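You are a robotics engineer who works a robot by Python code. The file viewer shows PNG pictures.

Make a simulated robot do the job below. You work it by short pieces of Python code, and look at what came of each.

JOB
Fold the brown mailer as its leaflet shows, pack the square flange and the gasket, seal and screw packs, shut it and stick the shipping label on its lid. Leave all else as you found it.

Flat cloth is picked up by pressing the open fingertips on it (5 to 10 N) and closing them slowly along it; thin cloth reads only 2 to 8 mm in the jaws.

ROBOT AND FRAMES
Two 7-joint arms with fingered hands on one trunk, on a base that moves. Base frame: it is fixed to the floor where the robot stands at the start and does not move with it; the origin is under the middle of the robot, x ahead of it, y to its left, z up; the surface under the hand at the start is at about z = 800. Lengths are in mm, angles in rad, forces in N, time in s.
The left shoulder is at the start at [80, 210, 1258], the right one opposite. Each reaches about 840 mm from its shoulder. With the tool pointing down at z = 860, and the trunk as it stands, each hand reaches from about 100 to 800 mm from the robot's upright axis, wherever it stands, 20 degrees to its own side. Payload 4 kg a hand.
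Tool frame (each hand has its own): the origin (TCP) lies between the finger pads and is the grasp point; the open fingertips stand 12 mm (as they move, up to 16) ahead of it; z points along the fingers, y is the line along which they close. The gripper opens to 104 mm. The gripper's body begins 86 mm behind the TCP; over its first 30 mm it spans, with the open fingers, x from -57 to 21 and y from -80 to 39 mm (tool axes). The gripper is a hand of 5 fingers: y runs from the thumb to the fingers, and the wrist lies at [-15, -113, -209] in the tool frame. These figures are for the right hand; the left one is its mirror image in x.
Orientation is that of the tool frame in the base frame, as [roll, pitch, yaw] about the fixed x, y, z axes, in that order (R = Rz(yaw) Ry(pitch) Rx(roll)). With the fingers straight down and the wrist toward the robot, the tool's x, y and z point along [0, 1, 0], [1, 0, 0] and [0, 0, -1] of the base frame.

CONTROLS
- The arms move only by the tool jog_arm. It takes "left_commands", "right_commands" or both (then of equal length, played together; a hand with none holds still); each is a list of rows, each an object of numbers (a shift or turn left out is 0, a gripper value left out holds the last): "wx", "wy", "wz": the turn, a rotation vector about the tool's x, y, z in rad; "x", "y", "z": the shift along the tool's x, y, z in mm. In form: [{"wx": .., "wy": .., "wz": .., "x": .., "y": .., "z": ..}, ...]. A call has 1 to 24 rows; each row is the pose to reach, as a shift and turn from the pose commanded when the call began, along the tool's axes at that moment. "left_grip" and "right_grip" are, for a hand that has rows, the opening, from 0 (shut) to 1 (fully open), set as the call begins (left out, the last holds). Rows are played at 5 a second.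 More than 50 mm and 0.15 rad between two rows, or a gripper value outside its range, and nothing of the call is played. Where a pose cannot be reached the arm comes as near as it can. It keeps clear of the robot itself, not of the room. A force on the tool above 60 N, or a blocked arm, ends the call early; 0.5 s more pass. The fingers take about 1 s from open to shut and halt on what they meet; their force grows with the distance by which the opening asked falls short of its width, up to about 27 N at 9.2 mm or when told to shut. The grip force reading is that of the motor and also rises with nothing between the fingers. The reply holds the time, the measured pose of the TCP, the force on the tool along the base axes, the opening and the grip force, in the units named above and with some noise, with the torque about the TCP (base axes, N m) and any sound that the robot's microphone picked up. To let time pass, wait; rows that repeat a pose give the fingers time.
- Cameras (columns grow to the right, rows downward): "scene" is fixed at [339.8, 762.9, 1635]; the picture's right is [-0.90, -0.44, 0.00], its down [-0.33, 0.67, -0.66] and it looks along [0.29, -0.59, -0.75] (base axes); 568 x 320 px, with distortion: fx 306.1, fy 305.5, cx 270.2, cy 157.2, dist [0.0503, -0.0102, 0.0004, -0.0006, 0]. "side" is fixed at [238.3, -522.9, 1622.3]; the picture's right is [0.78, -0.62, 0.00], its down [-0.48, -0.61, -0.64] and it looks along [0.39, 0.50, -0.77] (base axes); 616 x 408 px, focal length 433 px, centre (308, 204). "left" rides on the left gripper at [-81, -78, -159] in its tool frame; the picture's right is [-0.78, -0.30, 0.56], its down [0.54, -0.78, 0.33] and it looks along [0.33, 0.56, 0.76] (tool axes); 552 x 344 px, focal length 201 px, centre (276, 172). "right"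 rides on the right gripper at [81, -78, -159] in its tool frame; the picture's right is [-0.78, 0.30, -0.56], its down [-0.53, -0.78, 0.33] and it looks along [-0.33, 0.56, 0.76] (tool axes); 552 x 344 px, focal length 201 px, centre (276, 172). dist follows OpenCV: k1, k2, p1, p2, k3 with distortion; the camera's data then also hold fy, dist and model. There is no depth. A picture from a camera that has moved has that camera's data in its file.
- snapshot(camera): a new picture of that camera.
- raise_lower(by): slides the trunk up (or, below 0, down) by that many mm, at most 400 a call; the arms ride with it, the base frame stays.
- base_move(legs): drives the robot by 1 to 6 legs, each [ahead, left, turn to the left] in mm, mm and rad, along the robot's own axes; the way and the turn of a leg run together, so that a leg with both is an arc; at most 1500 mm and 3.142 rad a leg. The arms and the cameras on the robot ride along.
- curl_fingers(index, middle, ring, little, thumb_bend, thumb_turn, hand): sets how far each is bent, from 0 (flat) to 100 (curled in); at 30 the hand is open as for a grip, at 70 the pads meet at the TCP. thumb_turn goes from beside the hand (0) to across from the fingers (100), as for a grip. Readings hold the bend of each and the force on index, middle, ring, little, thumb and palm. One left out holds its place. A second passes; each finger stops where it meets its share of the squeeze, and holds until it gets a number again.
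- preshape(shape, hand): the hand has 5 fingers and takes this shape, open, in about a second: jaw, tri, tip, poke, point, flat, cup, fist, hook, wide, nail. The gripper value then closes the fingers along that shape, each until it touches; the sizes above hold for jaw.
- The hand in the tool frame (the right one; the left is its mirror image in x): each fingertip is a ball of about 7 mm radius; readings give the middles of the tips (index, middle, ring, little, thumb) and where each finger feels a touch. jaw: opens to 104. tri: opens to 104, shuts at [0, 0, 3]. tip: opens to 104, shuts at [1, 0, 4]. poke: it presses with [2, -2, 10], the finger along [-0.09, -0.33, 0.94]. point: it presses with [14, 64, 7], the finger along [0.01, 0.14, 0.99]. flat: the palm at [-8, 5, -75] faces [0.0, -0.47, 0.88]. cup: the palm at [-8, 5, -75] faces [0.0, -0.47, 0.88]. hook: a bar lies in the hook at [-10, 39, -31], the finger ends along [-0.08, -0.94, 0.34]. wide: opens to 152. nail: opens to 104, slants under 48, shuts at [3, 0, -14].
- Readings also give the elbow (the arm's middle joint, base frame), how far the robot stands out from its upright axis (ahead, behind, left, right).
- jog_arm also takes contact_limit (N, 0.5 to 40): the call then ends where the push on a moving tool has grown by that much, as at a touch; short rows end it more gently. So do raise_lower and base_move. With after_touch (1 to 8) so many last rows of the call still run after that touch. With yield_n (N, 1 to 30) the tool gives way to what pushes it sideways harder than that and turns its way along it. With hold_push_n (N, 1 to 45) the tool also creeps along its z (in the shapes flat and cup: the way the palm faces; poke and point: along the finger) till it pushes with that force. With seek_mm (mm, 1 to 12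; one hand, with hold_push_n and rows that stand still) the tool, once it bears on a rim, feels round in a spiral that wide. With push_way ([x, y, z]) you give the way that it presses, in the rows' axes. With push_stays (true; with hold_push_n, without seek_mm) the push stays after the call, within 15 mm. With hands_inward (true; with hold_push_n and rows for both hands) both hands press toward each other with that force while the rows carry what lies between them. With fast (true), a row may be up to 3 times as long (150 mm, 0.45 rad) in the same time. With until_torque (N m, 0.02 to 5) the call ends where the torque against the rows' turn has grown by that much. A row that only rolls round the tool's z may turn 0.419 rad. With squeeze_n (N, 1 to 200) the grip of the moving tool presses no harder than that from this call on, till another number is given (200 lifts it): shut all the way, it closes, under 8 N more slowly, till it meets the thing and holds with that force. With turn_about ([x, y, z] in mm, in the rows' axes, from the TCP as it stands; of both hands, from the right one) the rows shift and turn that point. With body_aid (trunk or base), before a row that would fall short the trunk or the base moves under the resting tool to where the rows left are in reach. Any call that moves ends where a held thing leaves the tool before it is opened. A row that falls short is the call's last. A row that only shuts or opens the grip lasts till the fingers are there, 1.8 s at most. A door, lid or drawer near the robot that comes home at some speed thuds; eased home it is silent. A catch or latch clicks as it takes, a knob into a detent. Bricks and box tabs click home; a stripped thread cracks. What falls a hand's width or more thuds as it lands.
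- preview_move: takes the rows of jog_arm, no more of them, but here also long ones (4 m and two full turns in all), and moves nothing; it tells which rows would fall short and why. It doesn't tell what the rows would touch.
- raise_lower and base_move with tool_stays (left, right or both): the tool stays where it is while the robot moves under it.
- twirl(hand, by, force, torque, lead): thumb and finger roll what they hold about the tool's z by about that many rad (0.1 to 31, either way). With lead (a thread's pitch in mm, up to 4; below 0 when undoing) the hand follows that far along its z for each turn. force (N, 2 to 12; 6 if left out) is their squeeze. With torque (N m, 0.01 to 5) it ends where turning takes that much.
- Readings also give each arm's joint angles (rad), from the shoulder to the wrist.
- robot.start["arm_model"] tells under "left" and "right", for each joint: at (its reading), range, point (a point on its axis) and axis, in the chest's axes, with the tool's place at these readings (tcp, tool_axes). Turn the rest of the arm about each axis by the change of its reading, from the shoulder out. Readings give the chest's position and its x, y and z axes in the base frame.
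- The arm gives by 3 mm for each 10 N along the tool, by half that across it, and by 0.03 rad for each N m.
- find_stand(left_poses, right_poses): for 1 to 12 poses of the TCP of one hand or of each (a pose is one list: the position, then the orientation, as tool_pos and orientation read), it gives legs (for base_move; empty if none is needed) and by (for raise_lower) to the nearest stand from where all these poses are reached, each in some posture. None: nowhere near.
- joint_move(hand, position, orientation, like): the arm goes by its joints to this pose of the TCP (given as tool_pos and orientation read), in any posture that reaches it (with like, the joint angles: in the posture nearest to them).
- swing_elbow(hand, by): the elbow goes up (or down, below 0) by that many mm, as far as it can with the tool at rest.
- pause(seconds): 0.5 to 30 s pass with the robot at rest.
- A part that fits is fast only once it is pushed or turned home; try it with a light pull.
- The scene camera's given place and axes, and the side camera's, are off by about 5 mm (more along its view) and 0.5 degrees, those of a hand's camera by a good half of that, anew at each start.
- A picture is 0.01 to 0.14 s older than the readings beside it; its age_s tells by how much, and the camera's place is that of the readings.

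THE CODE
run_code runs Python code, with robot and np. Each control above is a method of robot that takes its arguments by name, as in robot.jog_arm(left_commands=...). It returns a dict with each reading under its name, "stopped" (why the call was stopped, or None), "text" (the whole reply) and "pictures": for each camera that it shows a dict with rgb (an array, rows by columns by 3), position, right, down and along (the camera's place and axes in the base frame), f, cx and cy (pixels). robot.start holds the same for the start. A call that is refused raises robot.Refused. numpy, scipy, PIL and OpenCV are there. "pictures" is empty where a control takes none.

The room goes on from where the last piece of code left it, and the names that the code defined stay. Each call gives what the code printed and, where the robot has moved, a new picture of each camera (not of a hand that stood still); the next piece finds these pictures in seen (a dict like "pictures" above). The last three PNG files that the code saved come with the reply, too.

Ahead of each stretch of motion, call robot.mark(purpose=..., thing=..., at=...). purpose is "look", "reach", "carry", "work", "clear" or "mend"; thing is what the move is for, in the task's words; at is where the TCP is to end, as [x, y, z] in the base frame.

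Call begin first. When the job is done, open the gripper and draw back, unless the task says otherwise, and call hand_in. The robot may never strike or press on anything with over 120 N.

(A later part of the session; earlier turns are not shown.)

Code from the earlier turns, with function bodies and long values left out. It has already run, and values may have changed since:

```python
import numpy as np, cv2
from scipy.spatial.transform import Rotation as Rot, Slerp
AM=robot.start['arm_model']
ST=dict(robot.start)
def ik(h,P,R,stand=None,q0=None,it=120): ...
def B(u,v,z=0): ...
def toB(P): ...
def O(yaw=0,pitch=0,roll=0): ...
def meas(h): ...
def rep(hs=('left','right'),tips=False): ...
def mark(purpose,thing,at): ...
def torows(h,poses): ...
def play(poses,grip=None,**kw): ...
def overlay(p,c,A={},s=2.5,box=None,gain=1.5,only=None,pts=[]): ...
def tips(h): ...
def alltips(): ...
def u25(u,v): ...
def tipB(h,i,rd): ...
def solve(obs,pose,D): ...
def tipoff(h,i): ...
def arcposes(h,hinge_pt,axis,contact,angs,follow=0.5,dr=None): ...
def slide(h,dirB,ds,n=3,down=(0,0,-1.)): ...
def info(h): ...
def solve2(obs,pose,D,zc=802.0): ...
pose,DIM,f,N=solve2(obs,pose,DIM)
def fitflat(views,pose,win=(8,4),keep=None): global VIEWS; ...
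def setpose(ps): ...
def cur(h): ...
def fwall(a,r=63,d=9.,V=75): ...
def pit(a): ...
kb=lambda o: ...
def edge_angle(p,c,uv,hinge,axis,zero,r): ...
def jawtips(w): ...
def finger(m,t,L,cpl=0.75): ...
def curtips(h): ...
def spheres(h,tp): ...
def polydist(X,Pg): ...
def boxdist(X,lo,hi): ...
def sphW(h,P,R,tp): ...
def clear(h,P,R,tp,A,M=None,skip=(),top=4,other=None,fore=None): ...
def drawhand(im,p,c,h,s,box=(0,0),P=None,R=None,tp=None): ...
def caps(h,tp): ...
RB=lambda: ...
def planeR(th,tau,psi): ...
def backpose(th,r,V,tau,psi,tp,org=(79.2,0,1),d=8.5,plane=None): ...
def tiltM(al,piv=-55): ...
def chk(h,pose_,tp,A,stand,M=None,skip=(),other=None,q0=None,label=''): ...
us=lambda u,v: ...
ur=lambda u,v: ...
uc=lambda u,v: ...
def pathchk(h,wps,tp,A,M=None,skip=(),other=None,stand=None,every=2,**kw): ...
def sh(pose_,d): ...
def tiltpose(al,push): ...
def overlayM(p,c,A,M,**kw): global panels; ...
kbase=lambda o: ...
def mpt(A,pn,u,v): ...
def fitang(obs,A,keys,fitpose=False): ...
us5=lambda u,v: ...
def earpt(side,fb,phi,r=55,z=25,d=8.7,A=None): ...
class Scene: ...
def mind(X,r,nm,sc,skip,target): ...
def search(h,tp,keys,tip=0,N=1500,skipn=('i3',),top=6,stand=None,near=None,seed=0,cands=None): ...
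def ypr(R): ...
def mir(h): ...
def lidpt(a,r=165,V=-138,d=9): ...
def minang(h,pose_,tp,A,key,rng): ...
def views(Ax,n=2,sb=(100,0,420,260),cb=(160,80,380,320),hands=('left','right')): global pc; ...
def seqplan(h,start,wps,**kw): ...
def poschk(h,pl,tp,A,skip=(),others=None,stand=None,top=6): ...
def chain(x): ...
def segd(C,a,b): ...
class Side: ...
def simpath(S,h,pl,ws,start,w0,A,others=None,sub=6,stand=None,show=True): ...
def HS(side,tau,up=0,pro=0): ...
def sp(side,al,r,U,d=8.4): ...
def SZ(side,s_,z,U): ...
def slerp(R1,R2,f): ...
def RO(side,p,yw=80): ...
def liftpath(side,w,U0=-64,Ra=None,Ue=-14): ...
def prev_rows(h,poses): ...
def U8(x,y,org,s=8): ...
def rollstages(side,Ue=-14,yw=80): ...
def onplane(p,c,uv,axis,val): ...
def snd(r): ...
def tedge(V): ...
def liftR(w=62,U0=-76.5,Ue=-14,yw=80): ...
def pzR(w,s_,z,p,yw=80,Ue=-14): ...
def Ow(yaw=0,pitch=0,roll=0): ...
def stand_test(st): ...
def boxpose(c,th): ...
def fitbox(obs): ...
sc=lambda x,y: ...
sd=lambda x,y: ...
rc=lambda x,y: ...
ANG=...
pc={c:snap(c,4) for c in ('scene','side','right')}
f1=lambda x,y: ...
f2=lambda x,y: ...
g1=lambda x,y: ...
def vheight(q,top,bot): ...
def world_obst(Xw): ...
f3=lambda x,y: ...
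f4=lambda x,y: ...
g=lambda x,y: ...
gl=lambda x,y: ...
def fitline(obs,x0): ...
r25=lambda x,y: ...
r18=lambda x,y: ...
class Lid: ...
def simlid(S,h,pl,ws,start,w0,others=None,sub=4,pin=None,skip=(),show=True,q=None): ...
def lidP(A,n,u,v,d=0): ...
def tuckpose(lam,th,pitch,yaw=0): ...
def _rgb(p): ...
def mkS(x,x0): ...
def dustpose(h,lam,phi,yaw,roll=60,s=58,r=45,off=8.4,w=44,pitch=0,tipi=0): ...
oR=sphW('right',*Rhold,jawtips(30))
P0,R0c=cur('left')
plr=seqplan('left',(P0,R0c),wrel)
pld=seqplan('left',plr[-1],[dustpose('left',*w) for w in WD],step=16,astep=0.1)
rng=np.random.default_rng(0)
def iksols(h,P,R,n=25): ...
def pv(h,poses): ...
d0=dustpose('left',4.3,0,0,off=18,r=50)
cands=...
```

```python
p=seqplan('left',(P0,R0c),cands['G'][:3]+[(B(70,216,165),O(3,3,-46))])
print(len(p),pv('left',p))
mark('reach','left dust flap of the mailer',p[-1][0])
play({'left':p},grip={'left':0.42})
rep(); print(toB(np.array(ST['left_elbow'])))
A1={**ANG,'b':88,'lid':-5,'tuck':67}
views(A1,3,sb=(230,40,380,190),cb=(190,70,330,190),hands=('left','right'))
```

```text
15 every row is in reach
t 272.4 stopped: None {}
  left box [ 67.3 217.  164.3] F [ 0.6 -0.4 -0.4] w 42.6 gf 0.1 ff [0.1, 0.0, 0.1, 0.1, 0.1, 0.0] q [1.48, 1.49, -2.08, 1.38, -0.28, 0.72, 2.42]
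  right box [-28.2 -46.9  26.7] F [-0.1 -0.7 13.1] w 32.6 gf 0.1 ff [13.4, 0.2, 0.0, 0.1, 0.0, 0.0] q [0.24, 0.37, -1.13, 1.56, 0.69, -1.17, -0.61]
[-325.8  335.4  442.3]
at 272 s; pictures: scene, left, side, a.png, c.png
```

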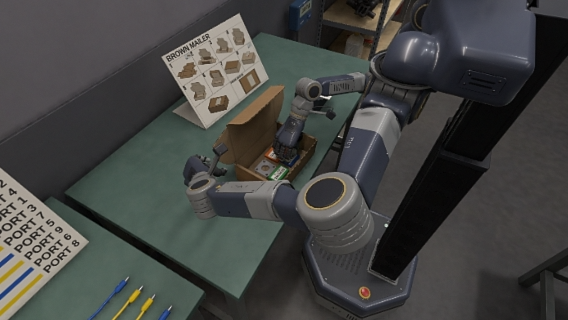

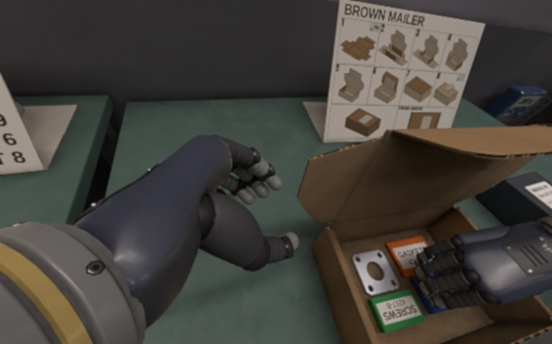

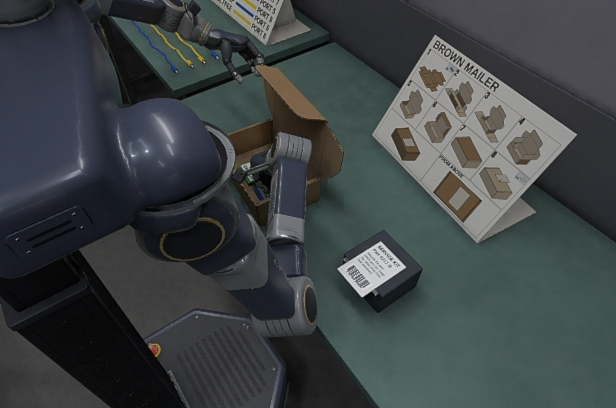

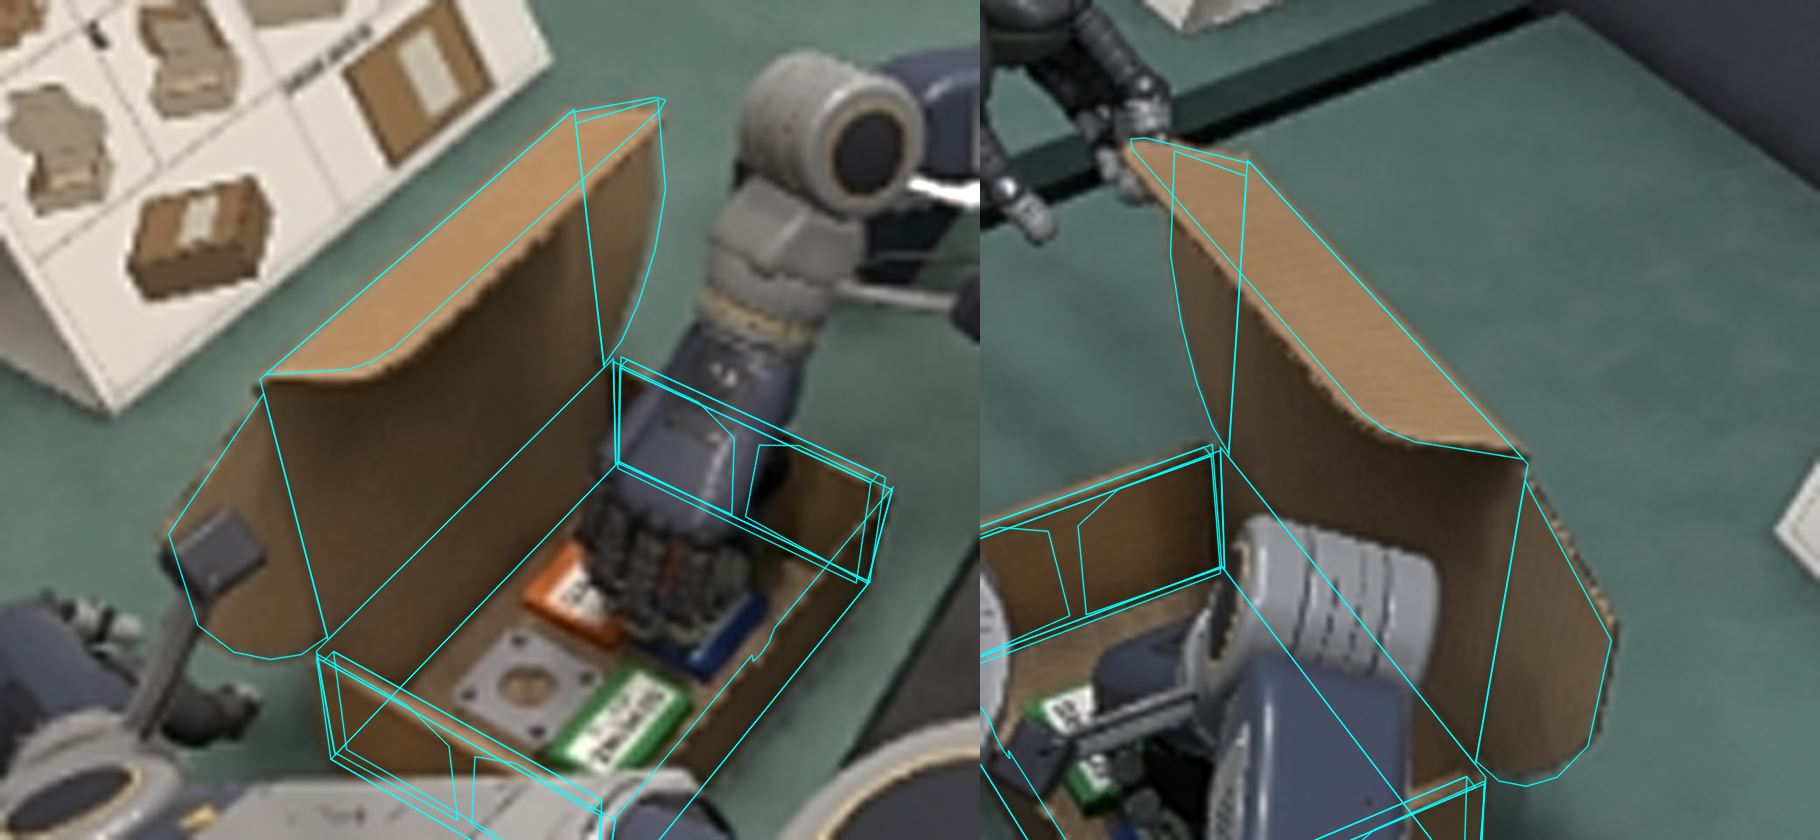

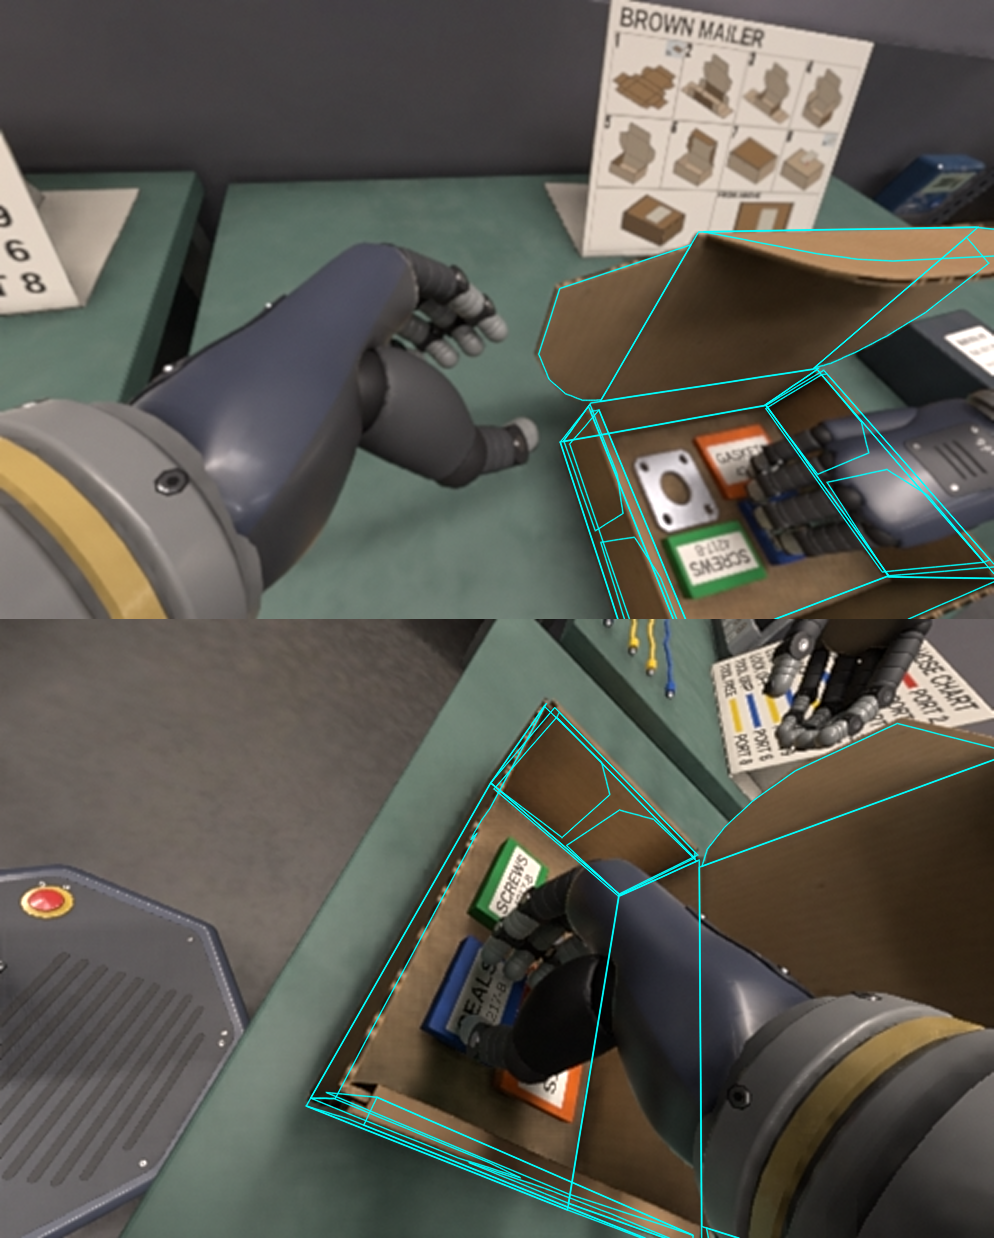

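```python
ANG.update(b=88,lid=-5.5,tuck=72)
def simlid2(S,h,pl,ws,start,w0,oth=None,sub=4,show=True,skip=()):
    prev=start; pw=w0; tr_=[]
    for i,(p,w) in enumerate(zip(pl,ws)):
        sl=Slerp([0,1],Rot.from_matrix([prev[1],p[1]]))
        for f in np.arange(1,sub+1)/sub:
            P=prev[0]*(1-f)+p[0]*f; R=sl([f]).as_matrix()[0]
            X,r,nm=sphW(h,P,R,jawtips(pw*(1-f)+w*f))
            if oth is not None: X=np.r_[X,oth[0]]; r=np.r_[r,oth[1]]; nm=np.r_[nm,['O'+str(a) for a in oth[2]]]
            S.step(X,r,nm,skip=skip)
        prev=p; pw=w; tr_.append(S.x.copy())
        if show:
            cl=[c for c in clear(h,*p,jawtips(w),S.A(),top=30,other=oth) if c[1] not in('lid','tuck','dL','dR')][:1]
            n='dL' if h=='left' else 'dR'; M=S.geo(S.x)[n]; t=toB(p[0]+p[1]@(jawtips(w)[0]*[-1 if h=='left' else 1,1,1])); loc=(t-M[:3,3])@M[:3,:3]
            print(i,toB(p[0]).round(),np.round(S.x).astype(int).tolist(),S.con,'s,r=%.0f,%.0f'%(loc[0]-DIM['hb'],abs(loc[1])-DIM['d']),cl)
    return np.array(tr_)
oR=sphW('right',*meas('right'),jawtips(32))
P0,R0c=cur('left')
d0=dustpose('left',7.5,0,0,off=17,r=47)
WD=[(-2,18,0),(-13,38,2),(-15,60,6),(-6,82,12),(5,103,18),(14,122,24),(19,137,28)]
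pe=seqplan('left',(P0,R0c),[(B(78,195,145),O(0,0,-56)),d0],step=25)
pld=seqplan('left',d0,[dustpose('left',*w) for w in WD],step=18,astep=0.1)
print(pv('left',pe+pld))
for kd in (1.0,0.65):
    S=mkS([88,-5.5,72,0,0],[89,-4.5,72,0,0]); S.dy=39; S.L=np.array([183.8,171.8,166.5,108.8*kd,108.8*kd])*1.3
    print(kd); tr=simlid2(S,'left',pe+pld,[44]*len(pe+pld),(P0,R0c),44,oth=oR)
```

```text
every row is in reach
1.0
0 [ 71. 213. 160.] [89, -5, 72, 0, 0] {} s,r=86,94 [(105, 'pL', 't3')]
1 [ 76. 203. 151.] [89, -5, 72, 0, 0] {} s,r=77,83 [(93, 'pL', 't3')]
2 [ 79. 190. 142.] [89, -5, 72, 0, 0] {} s,r=69,69 [(78, 'pL', 't3')]
3 [ 80. 174. 133.] [89, -5, 72, 0, 0] {} s,r=60,53 [(60, 'pL', 't3')]
4 [ 80. 168. 130.] [89, -5, 72, 0, 0] {} s,r=58,47 [(55, 'pL', 't3')]
5 [ 72. 168. 131.] [89, -5, 72, 0, 0] {} s,r=58,47 [(56, 'pL', 't3')]
6 [ 54. 167. 132.] [91, -1, 72, 5, 0] {'dL:i3': 0.4} s,r=58,46 [(53, 'pL', 'm3')]
7 [ 37. 165. 132.] [91, 7, 72, 15, 0] {'dL:i3': 1.2} s,r=58,44 [(51, 'pL', 'm3')]
8 [ 20. 161. 128.] [92, 10, 68, 31, 0] {'tuck:Owrist': 0.4, 'dL:i3': 2.6} s,r=57,44 [(45, 'pL', 'm3')]
9 [  6. 154. 123.] [91, 10, 70, 52, 0] {'tuck:Owrist': 0.2, 'dL:i3': 3.0} s,r=56,47 [(38, 'pL', 'm3')]
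10 [  0. 139. 124.] [91, 4, 72, 72, 0] {'dL:i3': 2.9} s,r=53,49 [(30, 'pL', 'r3')]
11 [  3. 123. 131.] [90, -4, 72, 88, 0] {'dL:i3': 2.9} s,r=53,50 [(25, 'pL', 'r3')]
12 [ 14. 110. 136.] [85, -8, 72, 100, 0] {'dL:i3': 2.6} s,r=51,54 [(26, 'pL', 'r3')]
13 [ 24.  97. 141.] [85, -14, 72, 112, 0] {'dL:i3': 2.7} s,r=52,53 [(27, 'pL', 'l3')]
14 [ 36.  84. 141.] [85, -19, 72, 125, 0] {'dL:i3': 2.7} s,r=52,52 [(26, 'pL', 'l3')]
15 [ 40.  79. 141.] [84, -20, 72, 129, 0] {'dL:i3': 2.7} s,r=52,52 [(26, 'iL', 'l3')]
0.65
0 [ 71. 213. 160.] [89, -5, 72, 0, 0] {} s,r=86,94 [(105, 'pL', 't3')]
1 [ 76. 203. 151.] [89, -5, 72, 0, 0] {} s,r=77,83 [(93, 'pL', 't3')]
2 [ 79. 190. 142.] [89, -5, 72, 0, 0] {} s,r=69,69 [(78, 'pL', 't3')]
3 [ 80. 174. 133.] [89, -5, 72, 0, 0] {} s,r=60,53 [(60, 'pL', 't3')]
4 [ 80. 168. 130.] [89, -5, 72, 0, 0] {} s,r=58,47 [(55, 'pL', 't3')]
5 [ 72. 168. 131.] [89, -5, 72, 0, 0] {} s,r=58,47 [(56, 'pL', 't3')]
6 [ 54. 167. 132.] [90, -1, 72, 6, 0] {'dL:i3': 0.3} s,r=58,46 [(53, 'pL', 'm3')]
7 [ 37. 165. 132.] [91, 5, 72, 18, 0] {'dL:i3': 1.0} s,r=58,44 [(51, 'pL', 'm3')]
8 [ 20. 161. 128.] [91, 9, 71, 34, 0] {'dL:i3': 1.8} s,r=57,45 [(45, 'pL', 'm3')]
9 [  6. 154. 123.] [91, 5, 72, 56, 0] {'dL:i3': 1.8} s,r=52,51 [(38, 'pL', 'm3')]
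10 [  0. 139. 124.] [91, 0, 72, 74, 0] {'dL:i3': 1.7} s,r=50,53 [(30, 'pL', 'r3')]
11 [  3. 123. 131.] [90, -4, 72, 89, 0] {'dL:i3': 1.8} s,r=52,51 [(25, 'pL', 'r3')]
12 [ 14. 110. 136.] [85, -7, 72, 100, 0] {'dL:i3': 1.7} s,r=52,53 [(26, 'pL', 'r3')]
13 [ 24.  97. 141.] [85, -11, 72, 113, 0] {'dL:i3': 1.8} s,r=54,51 [(27, 'pL', 'l3')]
14 [ 36.  84. 141.] [85, -15, 72, 127, 0] {'dL:i3': 1.9} s,r=55,49 [(26, 'pL', 'l3')]
15 [ 40.  79. 141.] [85, -17, 72, 132, 0] {'dL:i3': 1.9} s,r=55,49 [(26, 'iL', 'l3')]
at 272 s; pictures: scene, side
```

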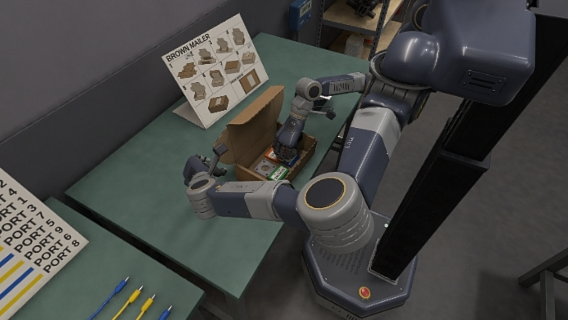

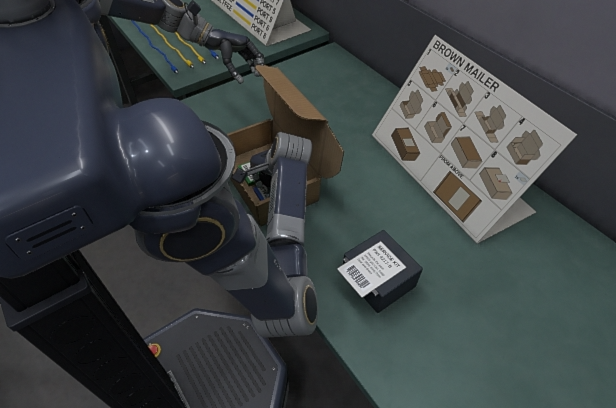

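```python
kw=dict(s=63,r=41)
d0=dustpose('left',7.5,0,0,off=17,s=63,r=44)
WD=[(-2,18,0),(-11,38,2),(-10,60,6),(-2,82,12),(8,103,18),(16,126,25)]
pe=seqplan('left',(P0,R0c),[(B(78,195,148),O(0,0,-56)),d0],step=25)
pld=seqplan('left',d0,[dustpose('left',*w,**kw) for w in WD],step=17,astep=0.1)
t=pv('left',pe+pld); print(t)
S=mkS([88,-5.5,72,0,0],[89,-4.5,72,0,0]); S.dy=39; S.L=np.array([183.8,171.8,166.5,108.8*.85,108.8*.85])*1.3
tr=simlid2(S,'left',pe+pld,[44]*len(pe+pld),(P0,R0c),44,oth=oR)
if t.startswith('every'):
    mark('work','left dust flap of the mailer',pld[-1][0])
    play({'left':pe+pld})
    rep(); info('left')
    A1={**ANG,'b':86,'lid':-12,'dL':124}
    views(A1,3,sb=(230,40,380,190),cb=(190,70,330,190),hands=('left','right'))
```

```text
every row is in reach
0 [ 71. 213. 160.] [89, -5, 72, 0, 0] {} s,r=86,94 [(106, 'pL', 't3')]
1 [ 76. 203. 153.] [89, -5, 72, 0, 0] {} s,r=79,82 [(94, 'pL', 't3')]
2 [ 79. 188. 145.] [89, -5, 72, 0, 0] {} s,r=72,67 [(79, 'pL', 't3')]
3 [ 81. 171. 137.] [89, -5, 72, 0, 0] {} s,r=65,50 [(62, 'pL', 't3')]
4 [ 81. 165. 135.] [89, -5, 72, 0, 0] {} s,r=63,44 [(57, 'pL', 't3')]
5 [ 73. 165. 136.] [89, -5, 72, 0, 0] {} s,r=63,44 [(57, 'sL', 'm3')]
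6 [ 56. 164. 137.] [90, -1, 72, 4, 0] {'dL:i3': 0.3} s,r=63,43 [(54, 'sL', 'm3')]
7 [ 40. 162. 137.] [91, 6, 72, 13, 0] {'dL:i3': 1.0} s,r=63,40 [(52, 'pL', 'm3')]
8 [ 24. 158. 134.] [92, 10, 69, 28, 0] {'tuck:Owrist': 0.4, 'dL:i3': 2.2} s,r=63,39 [(48, 'pL', 'm3')]
9 [ 10. 150. 132.] [92, 11, 68, 49, 0] {'tuck:Owrist': 0.4, 'dL:i3': 3.1} s,r=63,39 [(41, 'pL', 'r3')]
10 [  8. 135. 134.] [91, 9, 72, 69, 0] {'dL:i3': 3.6} s,r=66,34 [(34, 'pL', 'r3')]
11 [ 13. 121. 139.] [88, -5, 72, 91, 0] {'dL:i3': 2.6} s,r=60,46 [(32, 'pL', 'r3')]
12 [ 24. 109. 143.] [85, -10, 72, 102, 0] {'dL:i3': 2.5} s,r=58,48 [(33, 'pL', 'r3')]
13 [ 33.  96. 145.] [85, -15, 72, 115, 0] {'dL:i3': 2.5} s,r=58,48 [(32, 'pL', 'l3')]
14 [ 37.  91. 146.] [85, -17, 72, 120, 0] {'dL:i3': 2.5} s,r=58,49 [(31, 'pL', 'l3')]
t 275.9 stopped: None {}
  left box [ 37.3  92.4 146.3] F [-1.2  4.4  0.4] w 43.3 gf 0.1 ff [3.3, 0.0, 0.1, 0.0, 0.1, 0.1] q [1.78, 1.2, -2.25, 1.87, -0.22, 0.14, 2.35]
  right box [-26.7 -46.3  26.5] F [ 0.2 -1.1 15.6] w 28.9 gf 0.1 ff [13.0, 0.1, 0.1, 0.0, 2.3, 0.0] q [0.24, 0.37, -1.13, 1.56, 0.69, -1.17, -0.61]
  left thumb/index [ 11.   77.2 145.3] [ 65.9  97.4 150.7] F [-1.2  4.4  0.4] ff [3.3, 0.0, 0.1, 0.0, 0.1, 0.1] touch [[-10.5, 29.0, 12.0], None, None, None, None]
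at 276 s; pictures: scene, right, left, side, a.png, c.png
```

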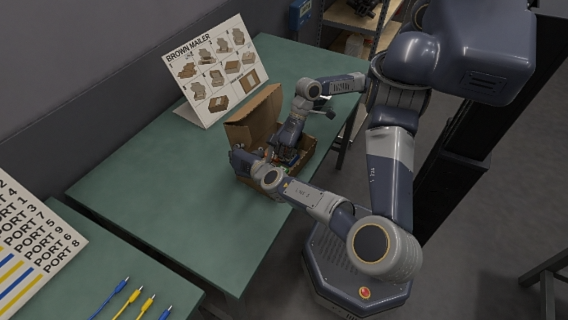

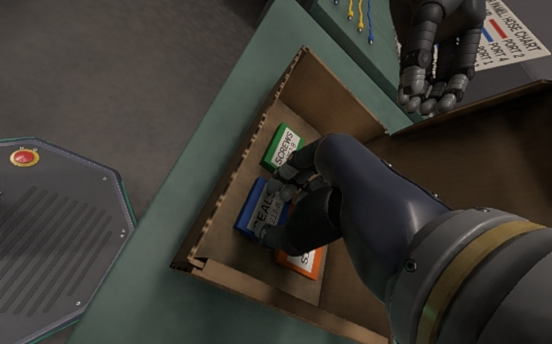

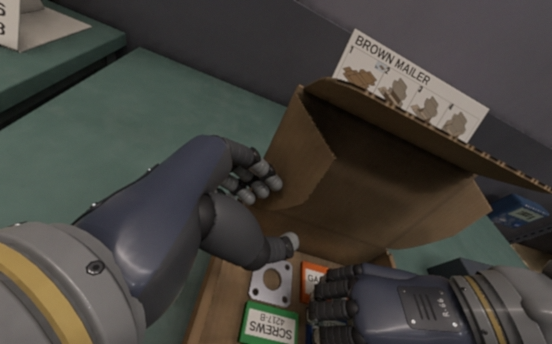

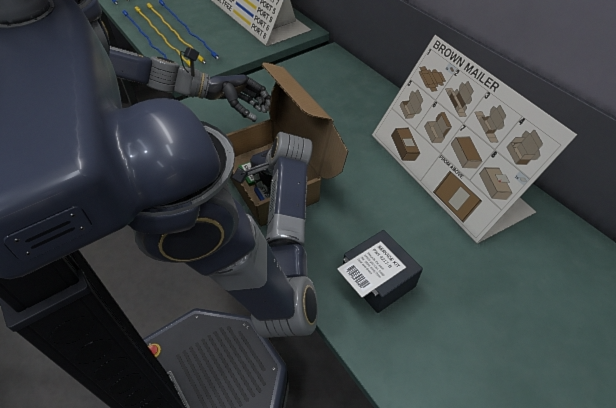

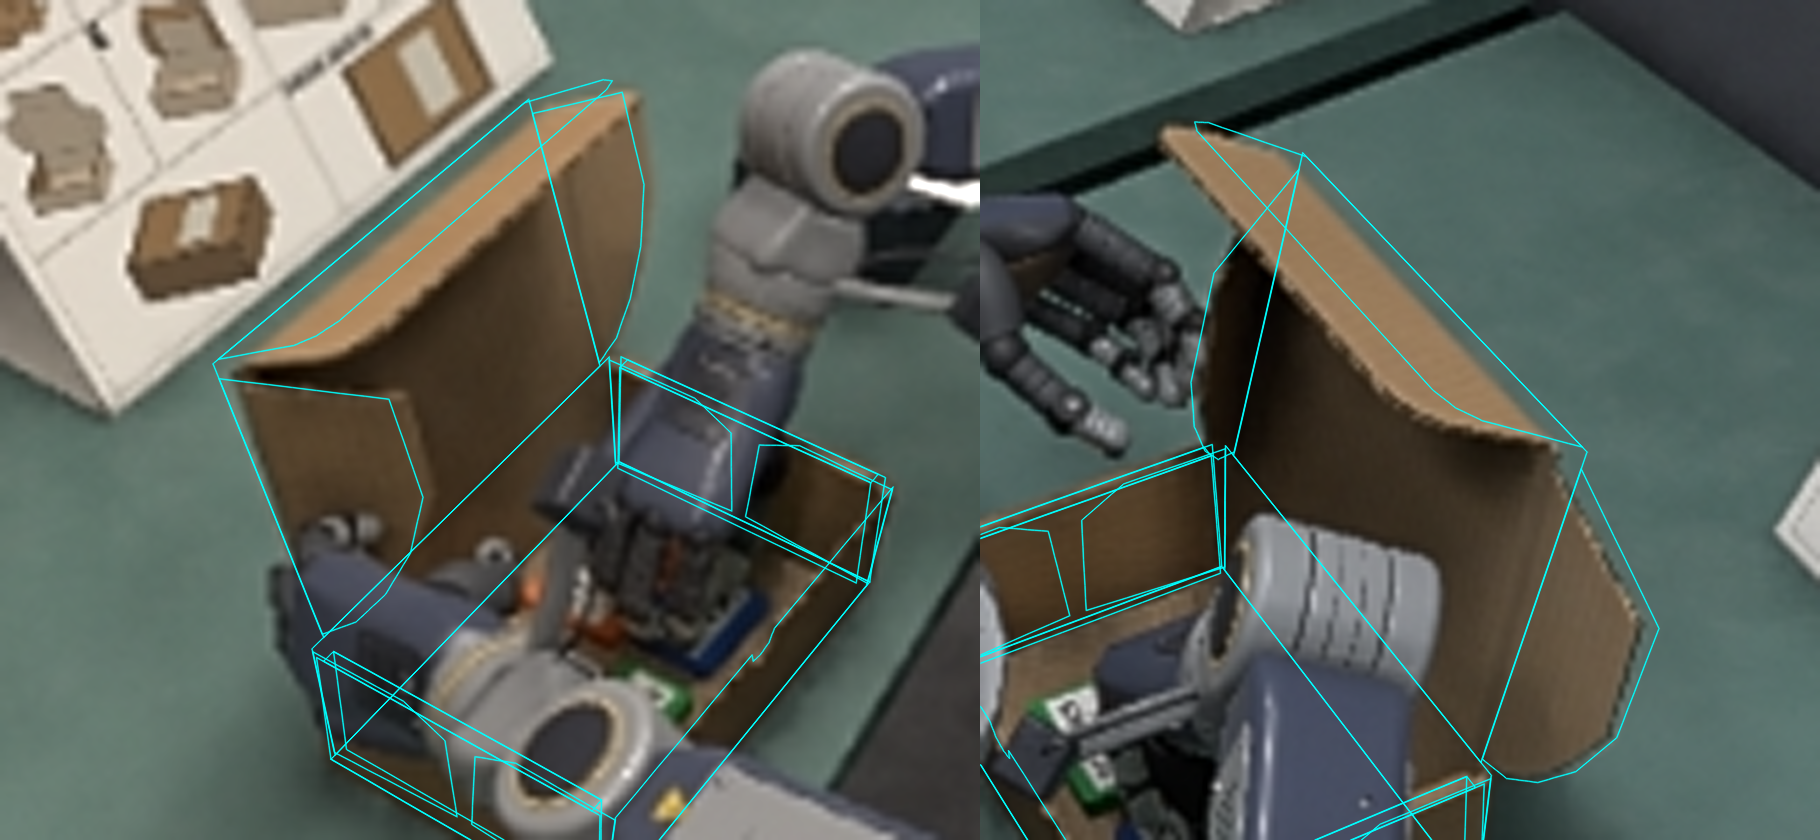

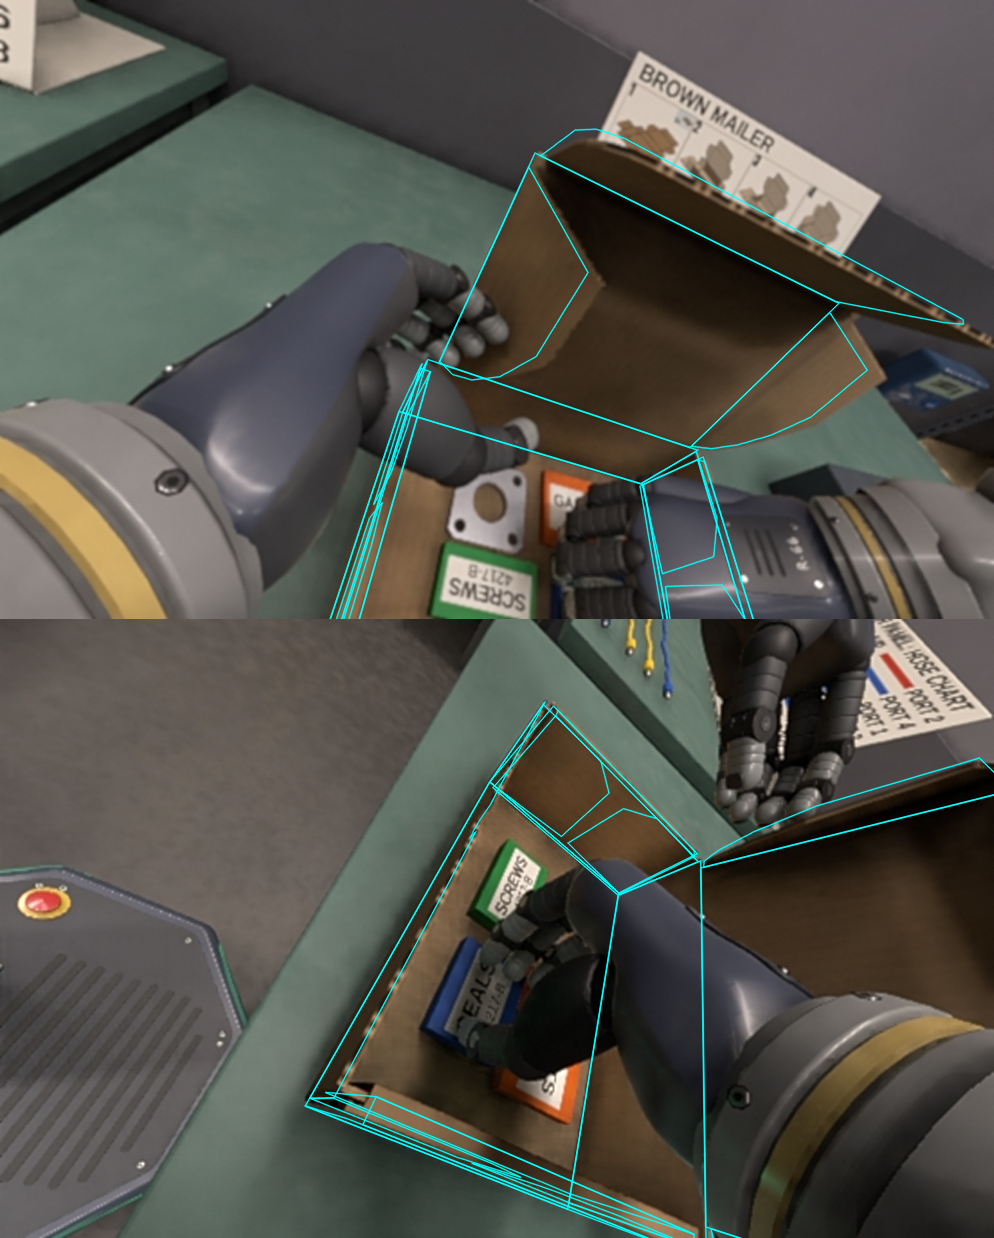

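```python
sc=lambda x,y:U8(x,y,(190,70),7); sd=lambda x,y:U8(x-980,y,(230,40),5.6); hc=lambda x,y:U8(x,y,(0,0),1.8)
obs=[('scene',pc['scene'],'dL',278,182,sc(402,392)),('scene',pc['scene'],'dL',225,182,sc(432,490)),('scene',pc['scene'],'lid',DIM['lid'],114,sc(229,371)),
('side',pc['side'],'lid',DIM['lid'],-114,sd(1556,452)),('side',pc['side'],'dR',278,-182,sd(1641,628)),
('left',pc['left'],'dL',278,182,hc(603,284)),('left',pc['left'],'dL',225,182,hc(549,365)),('left',pc['left'],'dR',278,-182,hc(883,380))]
A1=fitang(obs,{**ANG,'b':86,'lid':-8,'dL':128},['lid','dL'])
views(A1,3,sb=(230,40,380,190),cb=(190,70,330,190),hands=('left','right'))
```

```text
{'lid': -7.4, 'dL': 135.9} [] res [0.8, 0.1, 0.2, -0.3, 0.7, -0.3, 0.6, 0.6, -0.6, 0.8, -0.1, 2.5, 0.1, -0.6, -2.5, -0.7]
at 276 s; pictures: a.png, c.png
```

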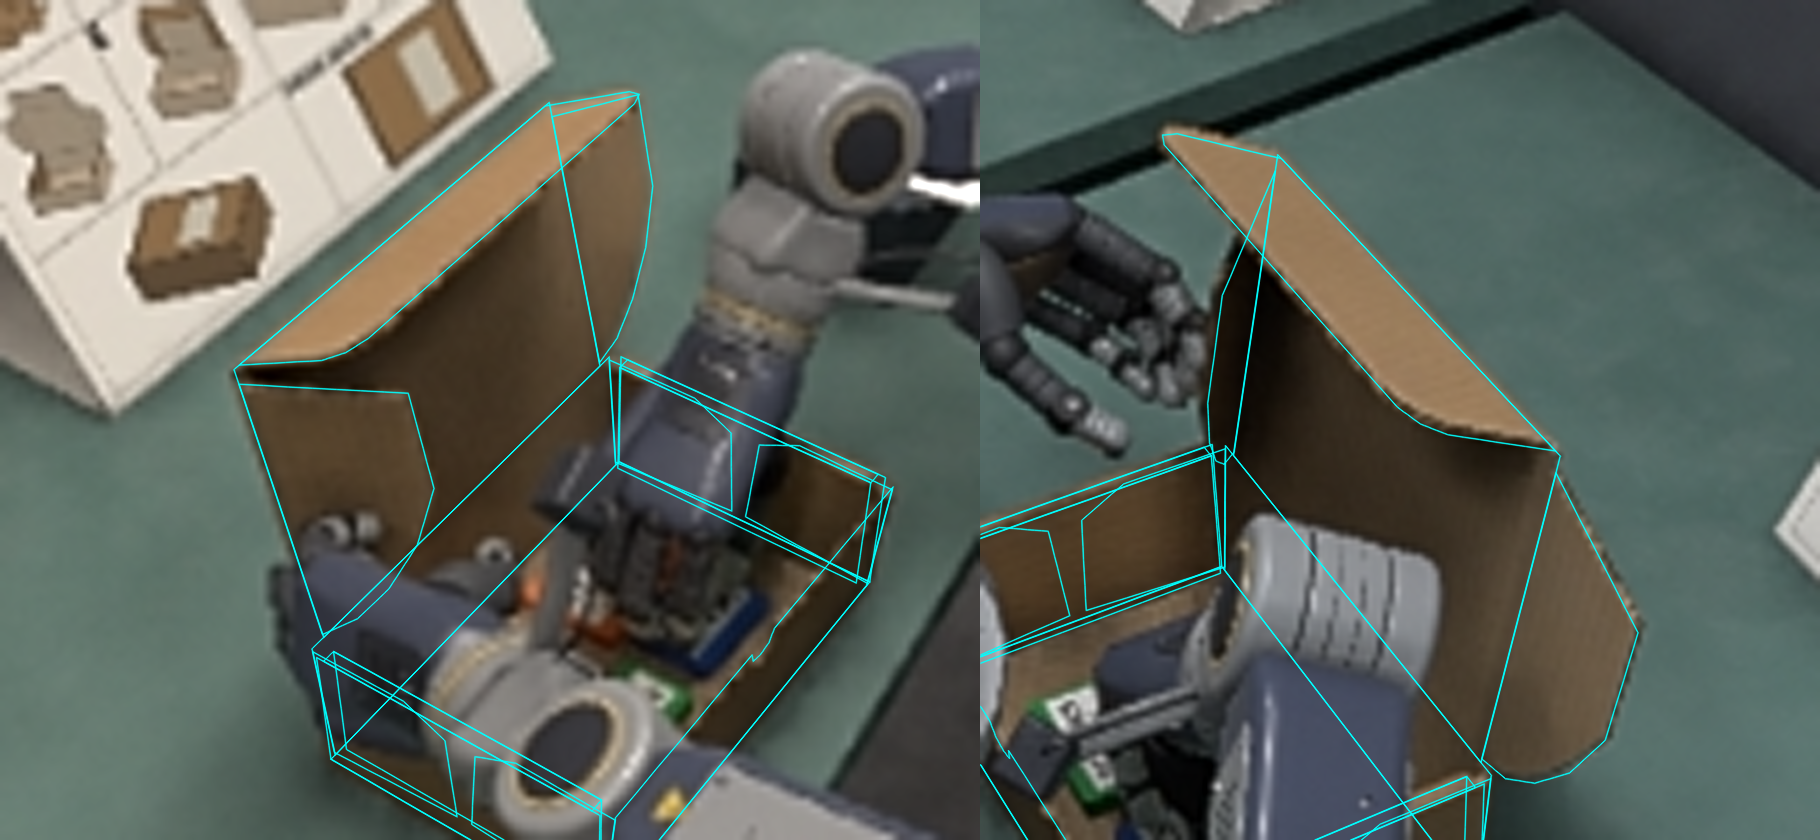

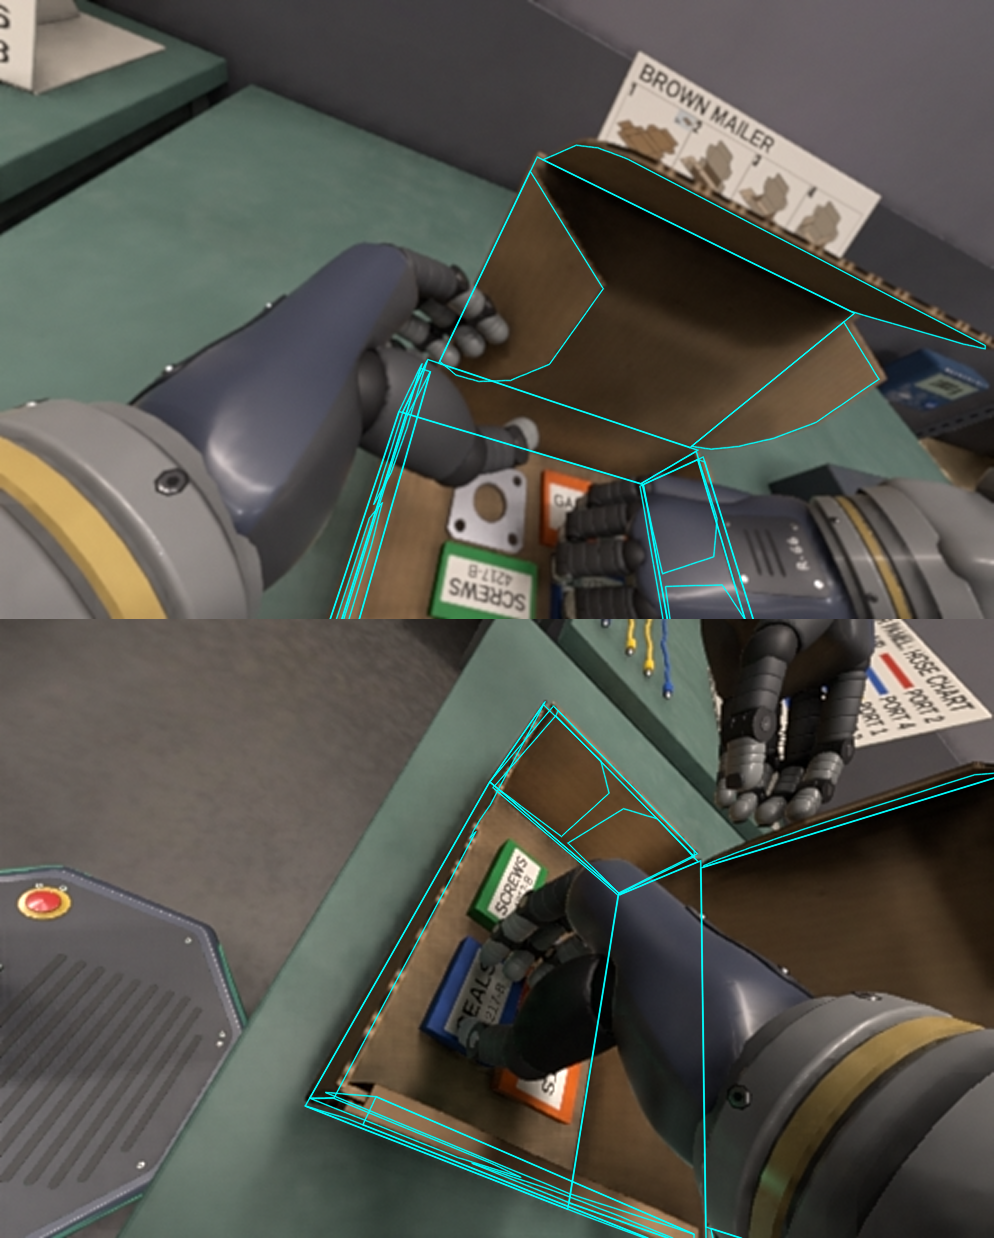

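```python
A2={**ANG,'b':88,'lid':-5.5,'dL':96}
PL0=cur('left'); PR0=(meas('right')[0]-[0,0,3],meas('right')[1])
wback=[dustpose('left',9,104,20,**kw),dustpose('left',7,84,15,s=63,r=52)]
pb=seqplan('left',PL0,wback,step=25)
print([toB(p[0]).round().tolist() for p in pb])
for yaw in (-70,-55,-40):
    Lh=(B(-29,40,33),O(yaw,0,0))
    wl=[(B(-25,105,140),O(-5,0,-42)),(B(-32,55,112),O(yaw*.75,0,-8)),(B(-29,41,70),Lh[1]),Lh]
    p=seqplan('left',pb[-1],wl)
    print(yaw,len(p),pv('left',pb+p))
    print('   ',[clear('left',*q,jawtips(36),A2,top=1)[0] for q in p])
wr=[(B(-32,-48,65),O(90,-0.8)),(B(-40,-72,112),O(82,0,3)),(B(-28,-160,140),O(45,0,28)),(B(40,-215,158),O(10,0,48)),(B(70,-214,160),O(0,0,52))]
p=seqplan('right',PR0,wr)
print(len(p),pv('right',p)); print('   ',[clear('right',*q,jawtips(40),A2,top=1)[0] for q in p])
d0R=dustpose('right',7.5,0,0,off=17,s=63,r=44)
peR=seqplan('right',p[-1],[(B(78,-195,148),O(0,0,56)),d0R],step=25)
pldR=seqplan('right',d0R,[dustpose('right',*w,**kw) for w in WD],step=17,astep=0.1)
print(pv('right',p+peR+pldR))
```

```text
[[33.0, 96.0, 145.0], [24.0, 109.0, 143.0], [15.0, 122.0, 143.0], [12.0, 127.0, 143.0]]
-70 17 every row is in reach
    [(6, 'dL', 'i3'), (2, 'dL', 'i3'), (5, 'dL', 'i2'), (6, 'dL', 'i2'), (5, 'dL', 'i1'), (0, 'dL', 'm1'), (-1, 'dL', 'm1'), (-6, 'dL', 'r1'), (-8, 'dL', 'l2'), (-9, 'dL', 'l1'), (-5, 'dL', 'palm'), (7, 'dL', 'palm'), (17, 'dL', 'palm'), (24, 'dL', 'palm'), (29, 'dL', 'palm'), (28, 'dL', 'palm'), (20, 'base', 'm3')]
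-55 15 every row is in reach
    [(6, 'dL', 'i3'), (3, 'dL', 'i3'), (5, 'dL', 'i2'), (6, 'dL', 'i2'), (5, 'dL', 'i1'), (-1, 'dL', 'm1'), (-2, 'dL', 'r1'), (-3, 'dL', 'r1'), (-7, 'dL', 'l1'), (-6, 'dL', 'palm'), (8, 'dL', 'palm'), (20, 'dL', 'palm'), (28, 'f', 't2'), (22, 'f', 't2'), (20, 'base', 'm3')]
-40 14 left hand would fall short: row 14, 15, 16 (row 14: the arm would meet the robot's body; short by 9.0 mm and 0.105 rad; another posture of the arm reaches the last pose; with body_aid the robot looks for a place from which the row
    [(7, 'dL', 'i3'), (3, 'dL', 'i3'), (6, 'dL', 'i2'), (6, 'dL', 'i2'), (6, 'dL', 'i1'), (1, 'dL', 'm1'), (1, 'dL', 'r1'), (-1, 'dL', 'r1'), (-4, 'dL', 'l1'), (-1, 'dL', 'palm'), (12, 'dL', 'palm'), (23, 'f', 't2'), (15, 'f', 't2'), (14, 'f', 't2')]
17 every row is in reach
    [(21, 'iR', 't2'), (24, 'iR', 't2'), (27, 'iR', 't3'), (30, 'iR', 't3'), (35, 'pR', 't3'), (40, 'iR', 'r3'), (39, 'iR', 'r3'), (40, 'dR', 'palm'), (38, 'dR', 'palm'), (43, 'dR', 'l1'), (43, 'dR', 'r1'), (41, 'dR', 'm1'), (38, 'dR', 'm2'), (32, 'dR', 'i2'), (25, 'dR', 'i3'), (17, 'dR', 'i3'), (17, 'dR', 'i3')]
every row is in reach
at 276 s; pictures: scene, side
```

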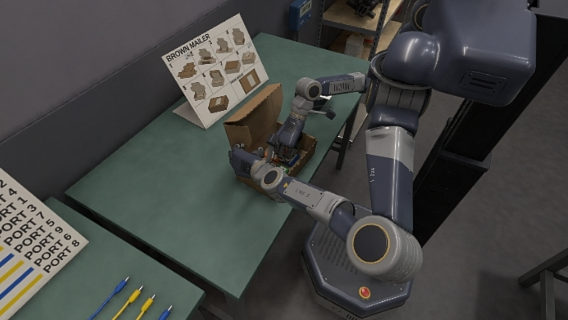

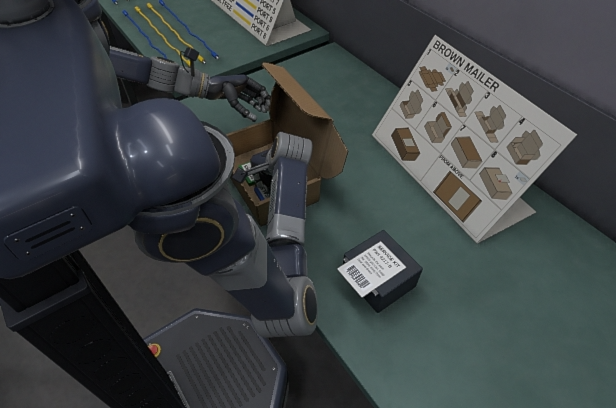

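```python
pb=seqplan('left',PL0,[dustpose('left',9,104,20,**kw),dustpose('left',7,86,15,s=63,r=54),(B(-40,116,142),O(2,0,-50))],step=28)
print(len(pb),pv('left',pb),[clear('left',*q,jawtips(44),A2,top=1,other=oR)[0] for q in pb])
Lh=(B(-29,40,33),O(-68,0,0))
wl=[(B(-50,75,128),O(-25,0,-25)),(B(-38,46,100),O(-58,0,-4)),(B(-29,41,62),Lh[1]),Lh]
p=seqplan('left',pb[-1],wl)
print(len(p),pv('left',pb+p)); print('   ',[clear('left',*q,jawtips(36),A2,top=1)[0] for q in p])
mark('clear','left dust flap of the mailer',pb[-1][0])
play({'left':pb}); rep()
views(A2,3,sb=(230,40,380,190),cb=(190,70,330,190),hands=('left','right'))
```

```text
6 every row is in reach [(-8, 'dL', 'i3'), (2, 'dL', 'i3'), (8, 'dL', 'i3'), (7, 'dL', 'i3'), (19, 'dL', 'i2'), (23, 'dL', 'i2')]
14 every row is in reach
    [(26, 'dL', 'i2'), (24, 'dL', 'm2'), (18, 'dL', 'm1'), (17, 'dL', 'r1'), (13, 'dL', 'r1'), (8, 'dL', 'l1'), (5, 'dL', 'palm'), (3, 'dL', 'palm'), (12, 'dL', 'palm'), (22, 'dL', 'palm'), (29, 'f', 't3'), (31, 'dL', 'palm'), (28, 'dL', 'palm'), (20, 'base', 'm3')]
t 277.8 stopped: None {}
  left box [-39.7 117.  141.1] F [ 0.4 -0.6 -0.4] w 43.6 gf 0.0 ff [0.0, 0.0, 0.1, 0.0, 0.0, 0.1] q [1.75, 1.46, -2.26, 1.79, -0.35, 0.58, 2.32]
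  right box [-26.5 -46.7  26.2] F [ 0.4 -0.4 15.2] w 30.1 gf 0.0 ff [12.7, 0.0, 0.1, 0.1, 2.2, 0.0] q [0.24, 0.37, -1.13, 1.56, 0.69, -1.16, -0.61]
at 278 s; pictures: scene, left, side, a.png, c.png
```

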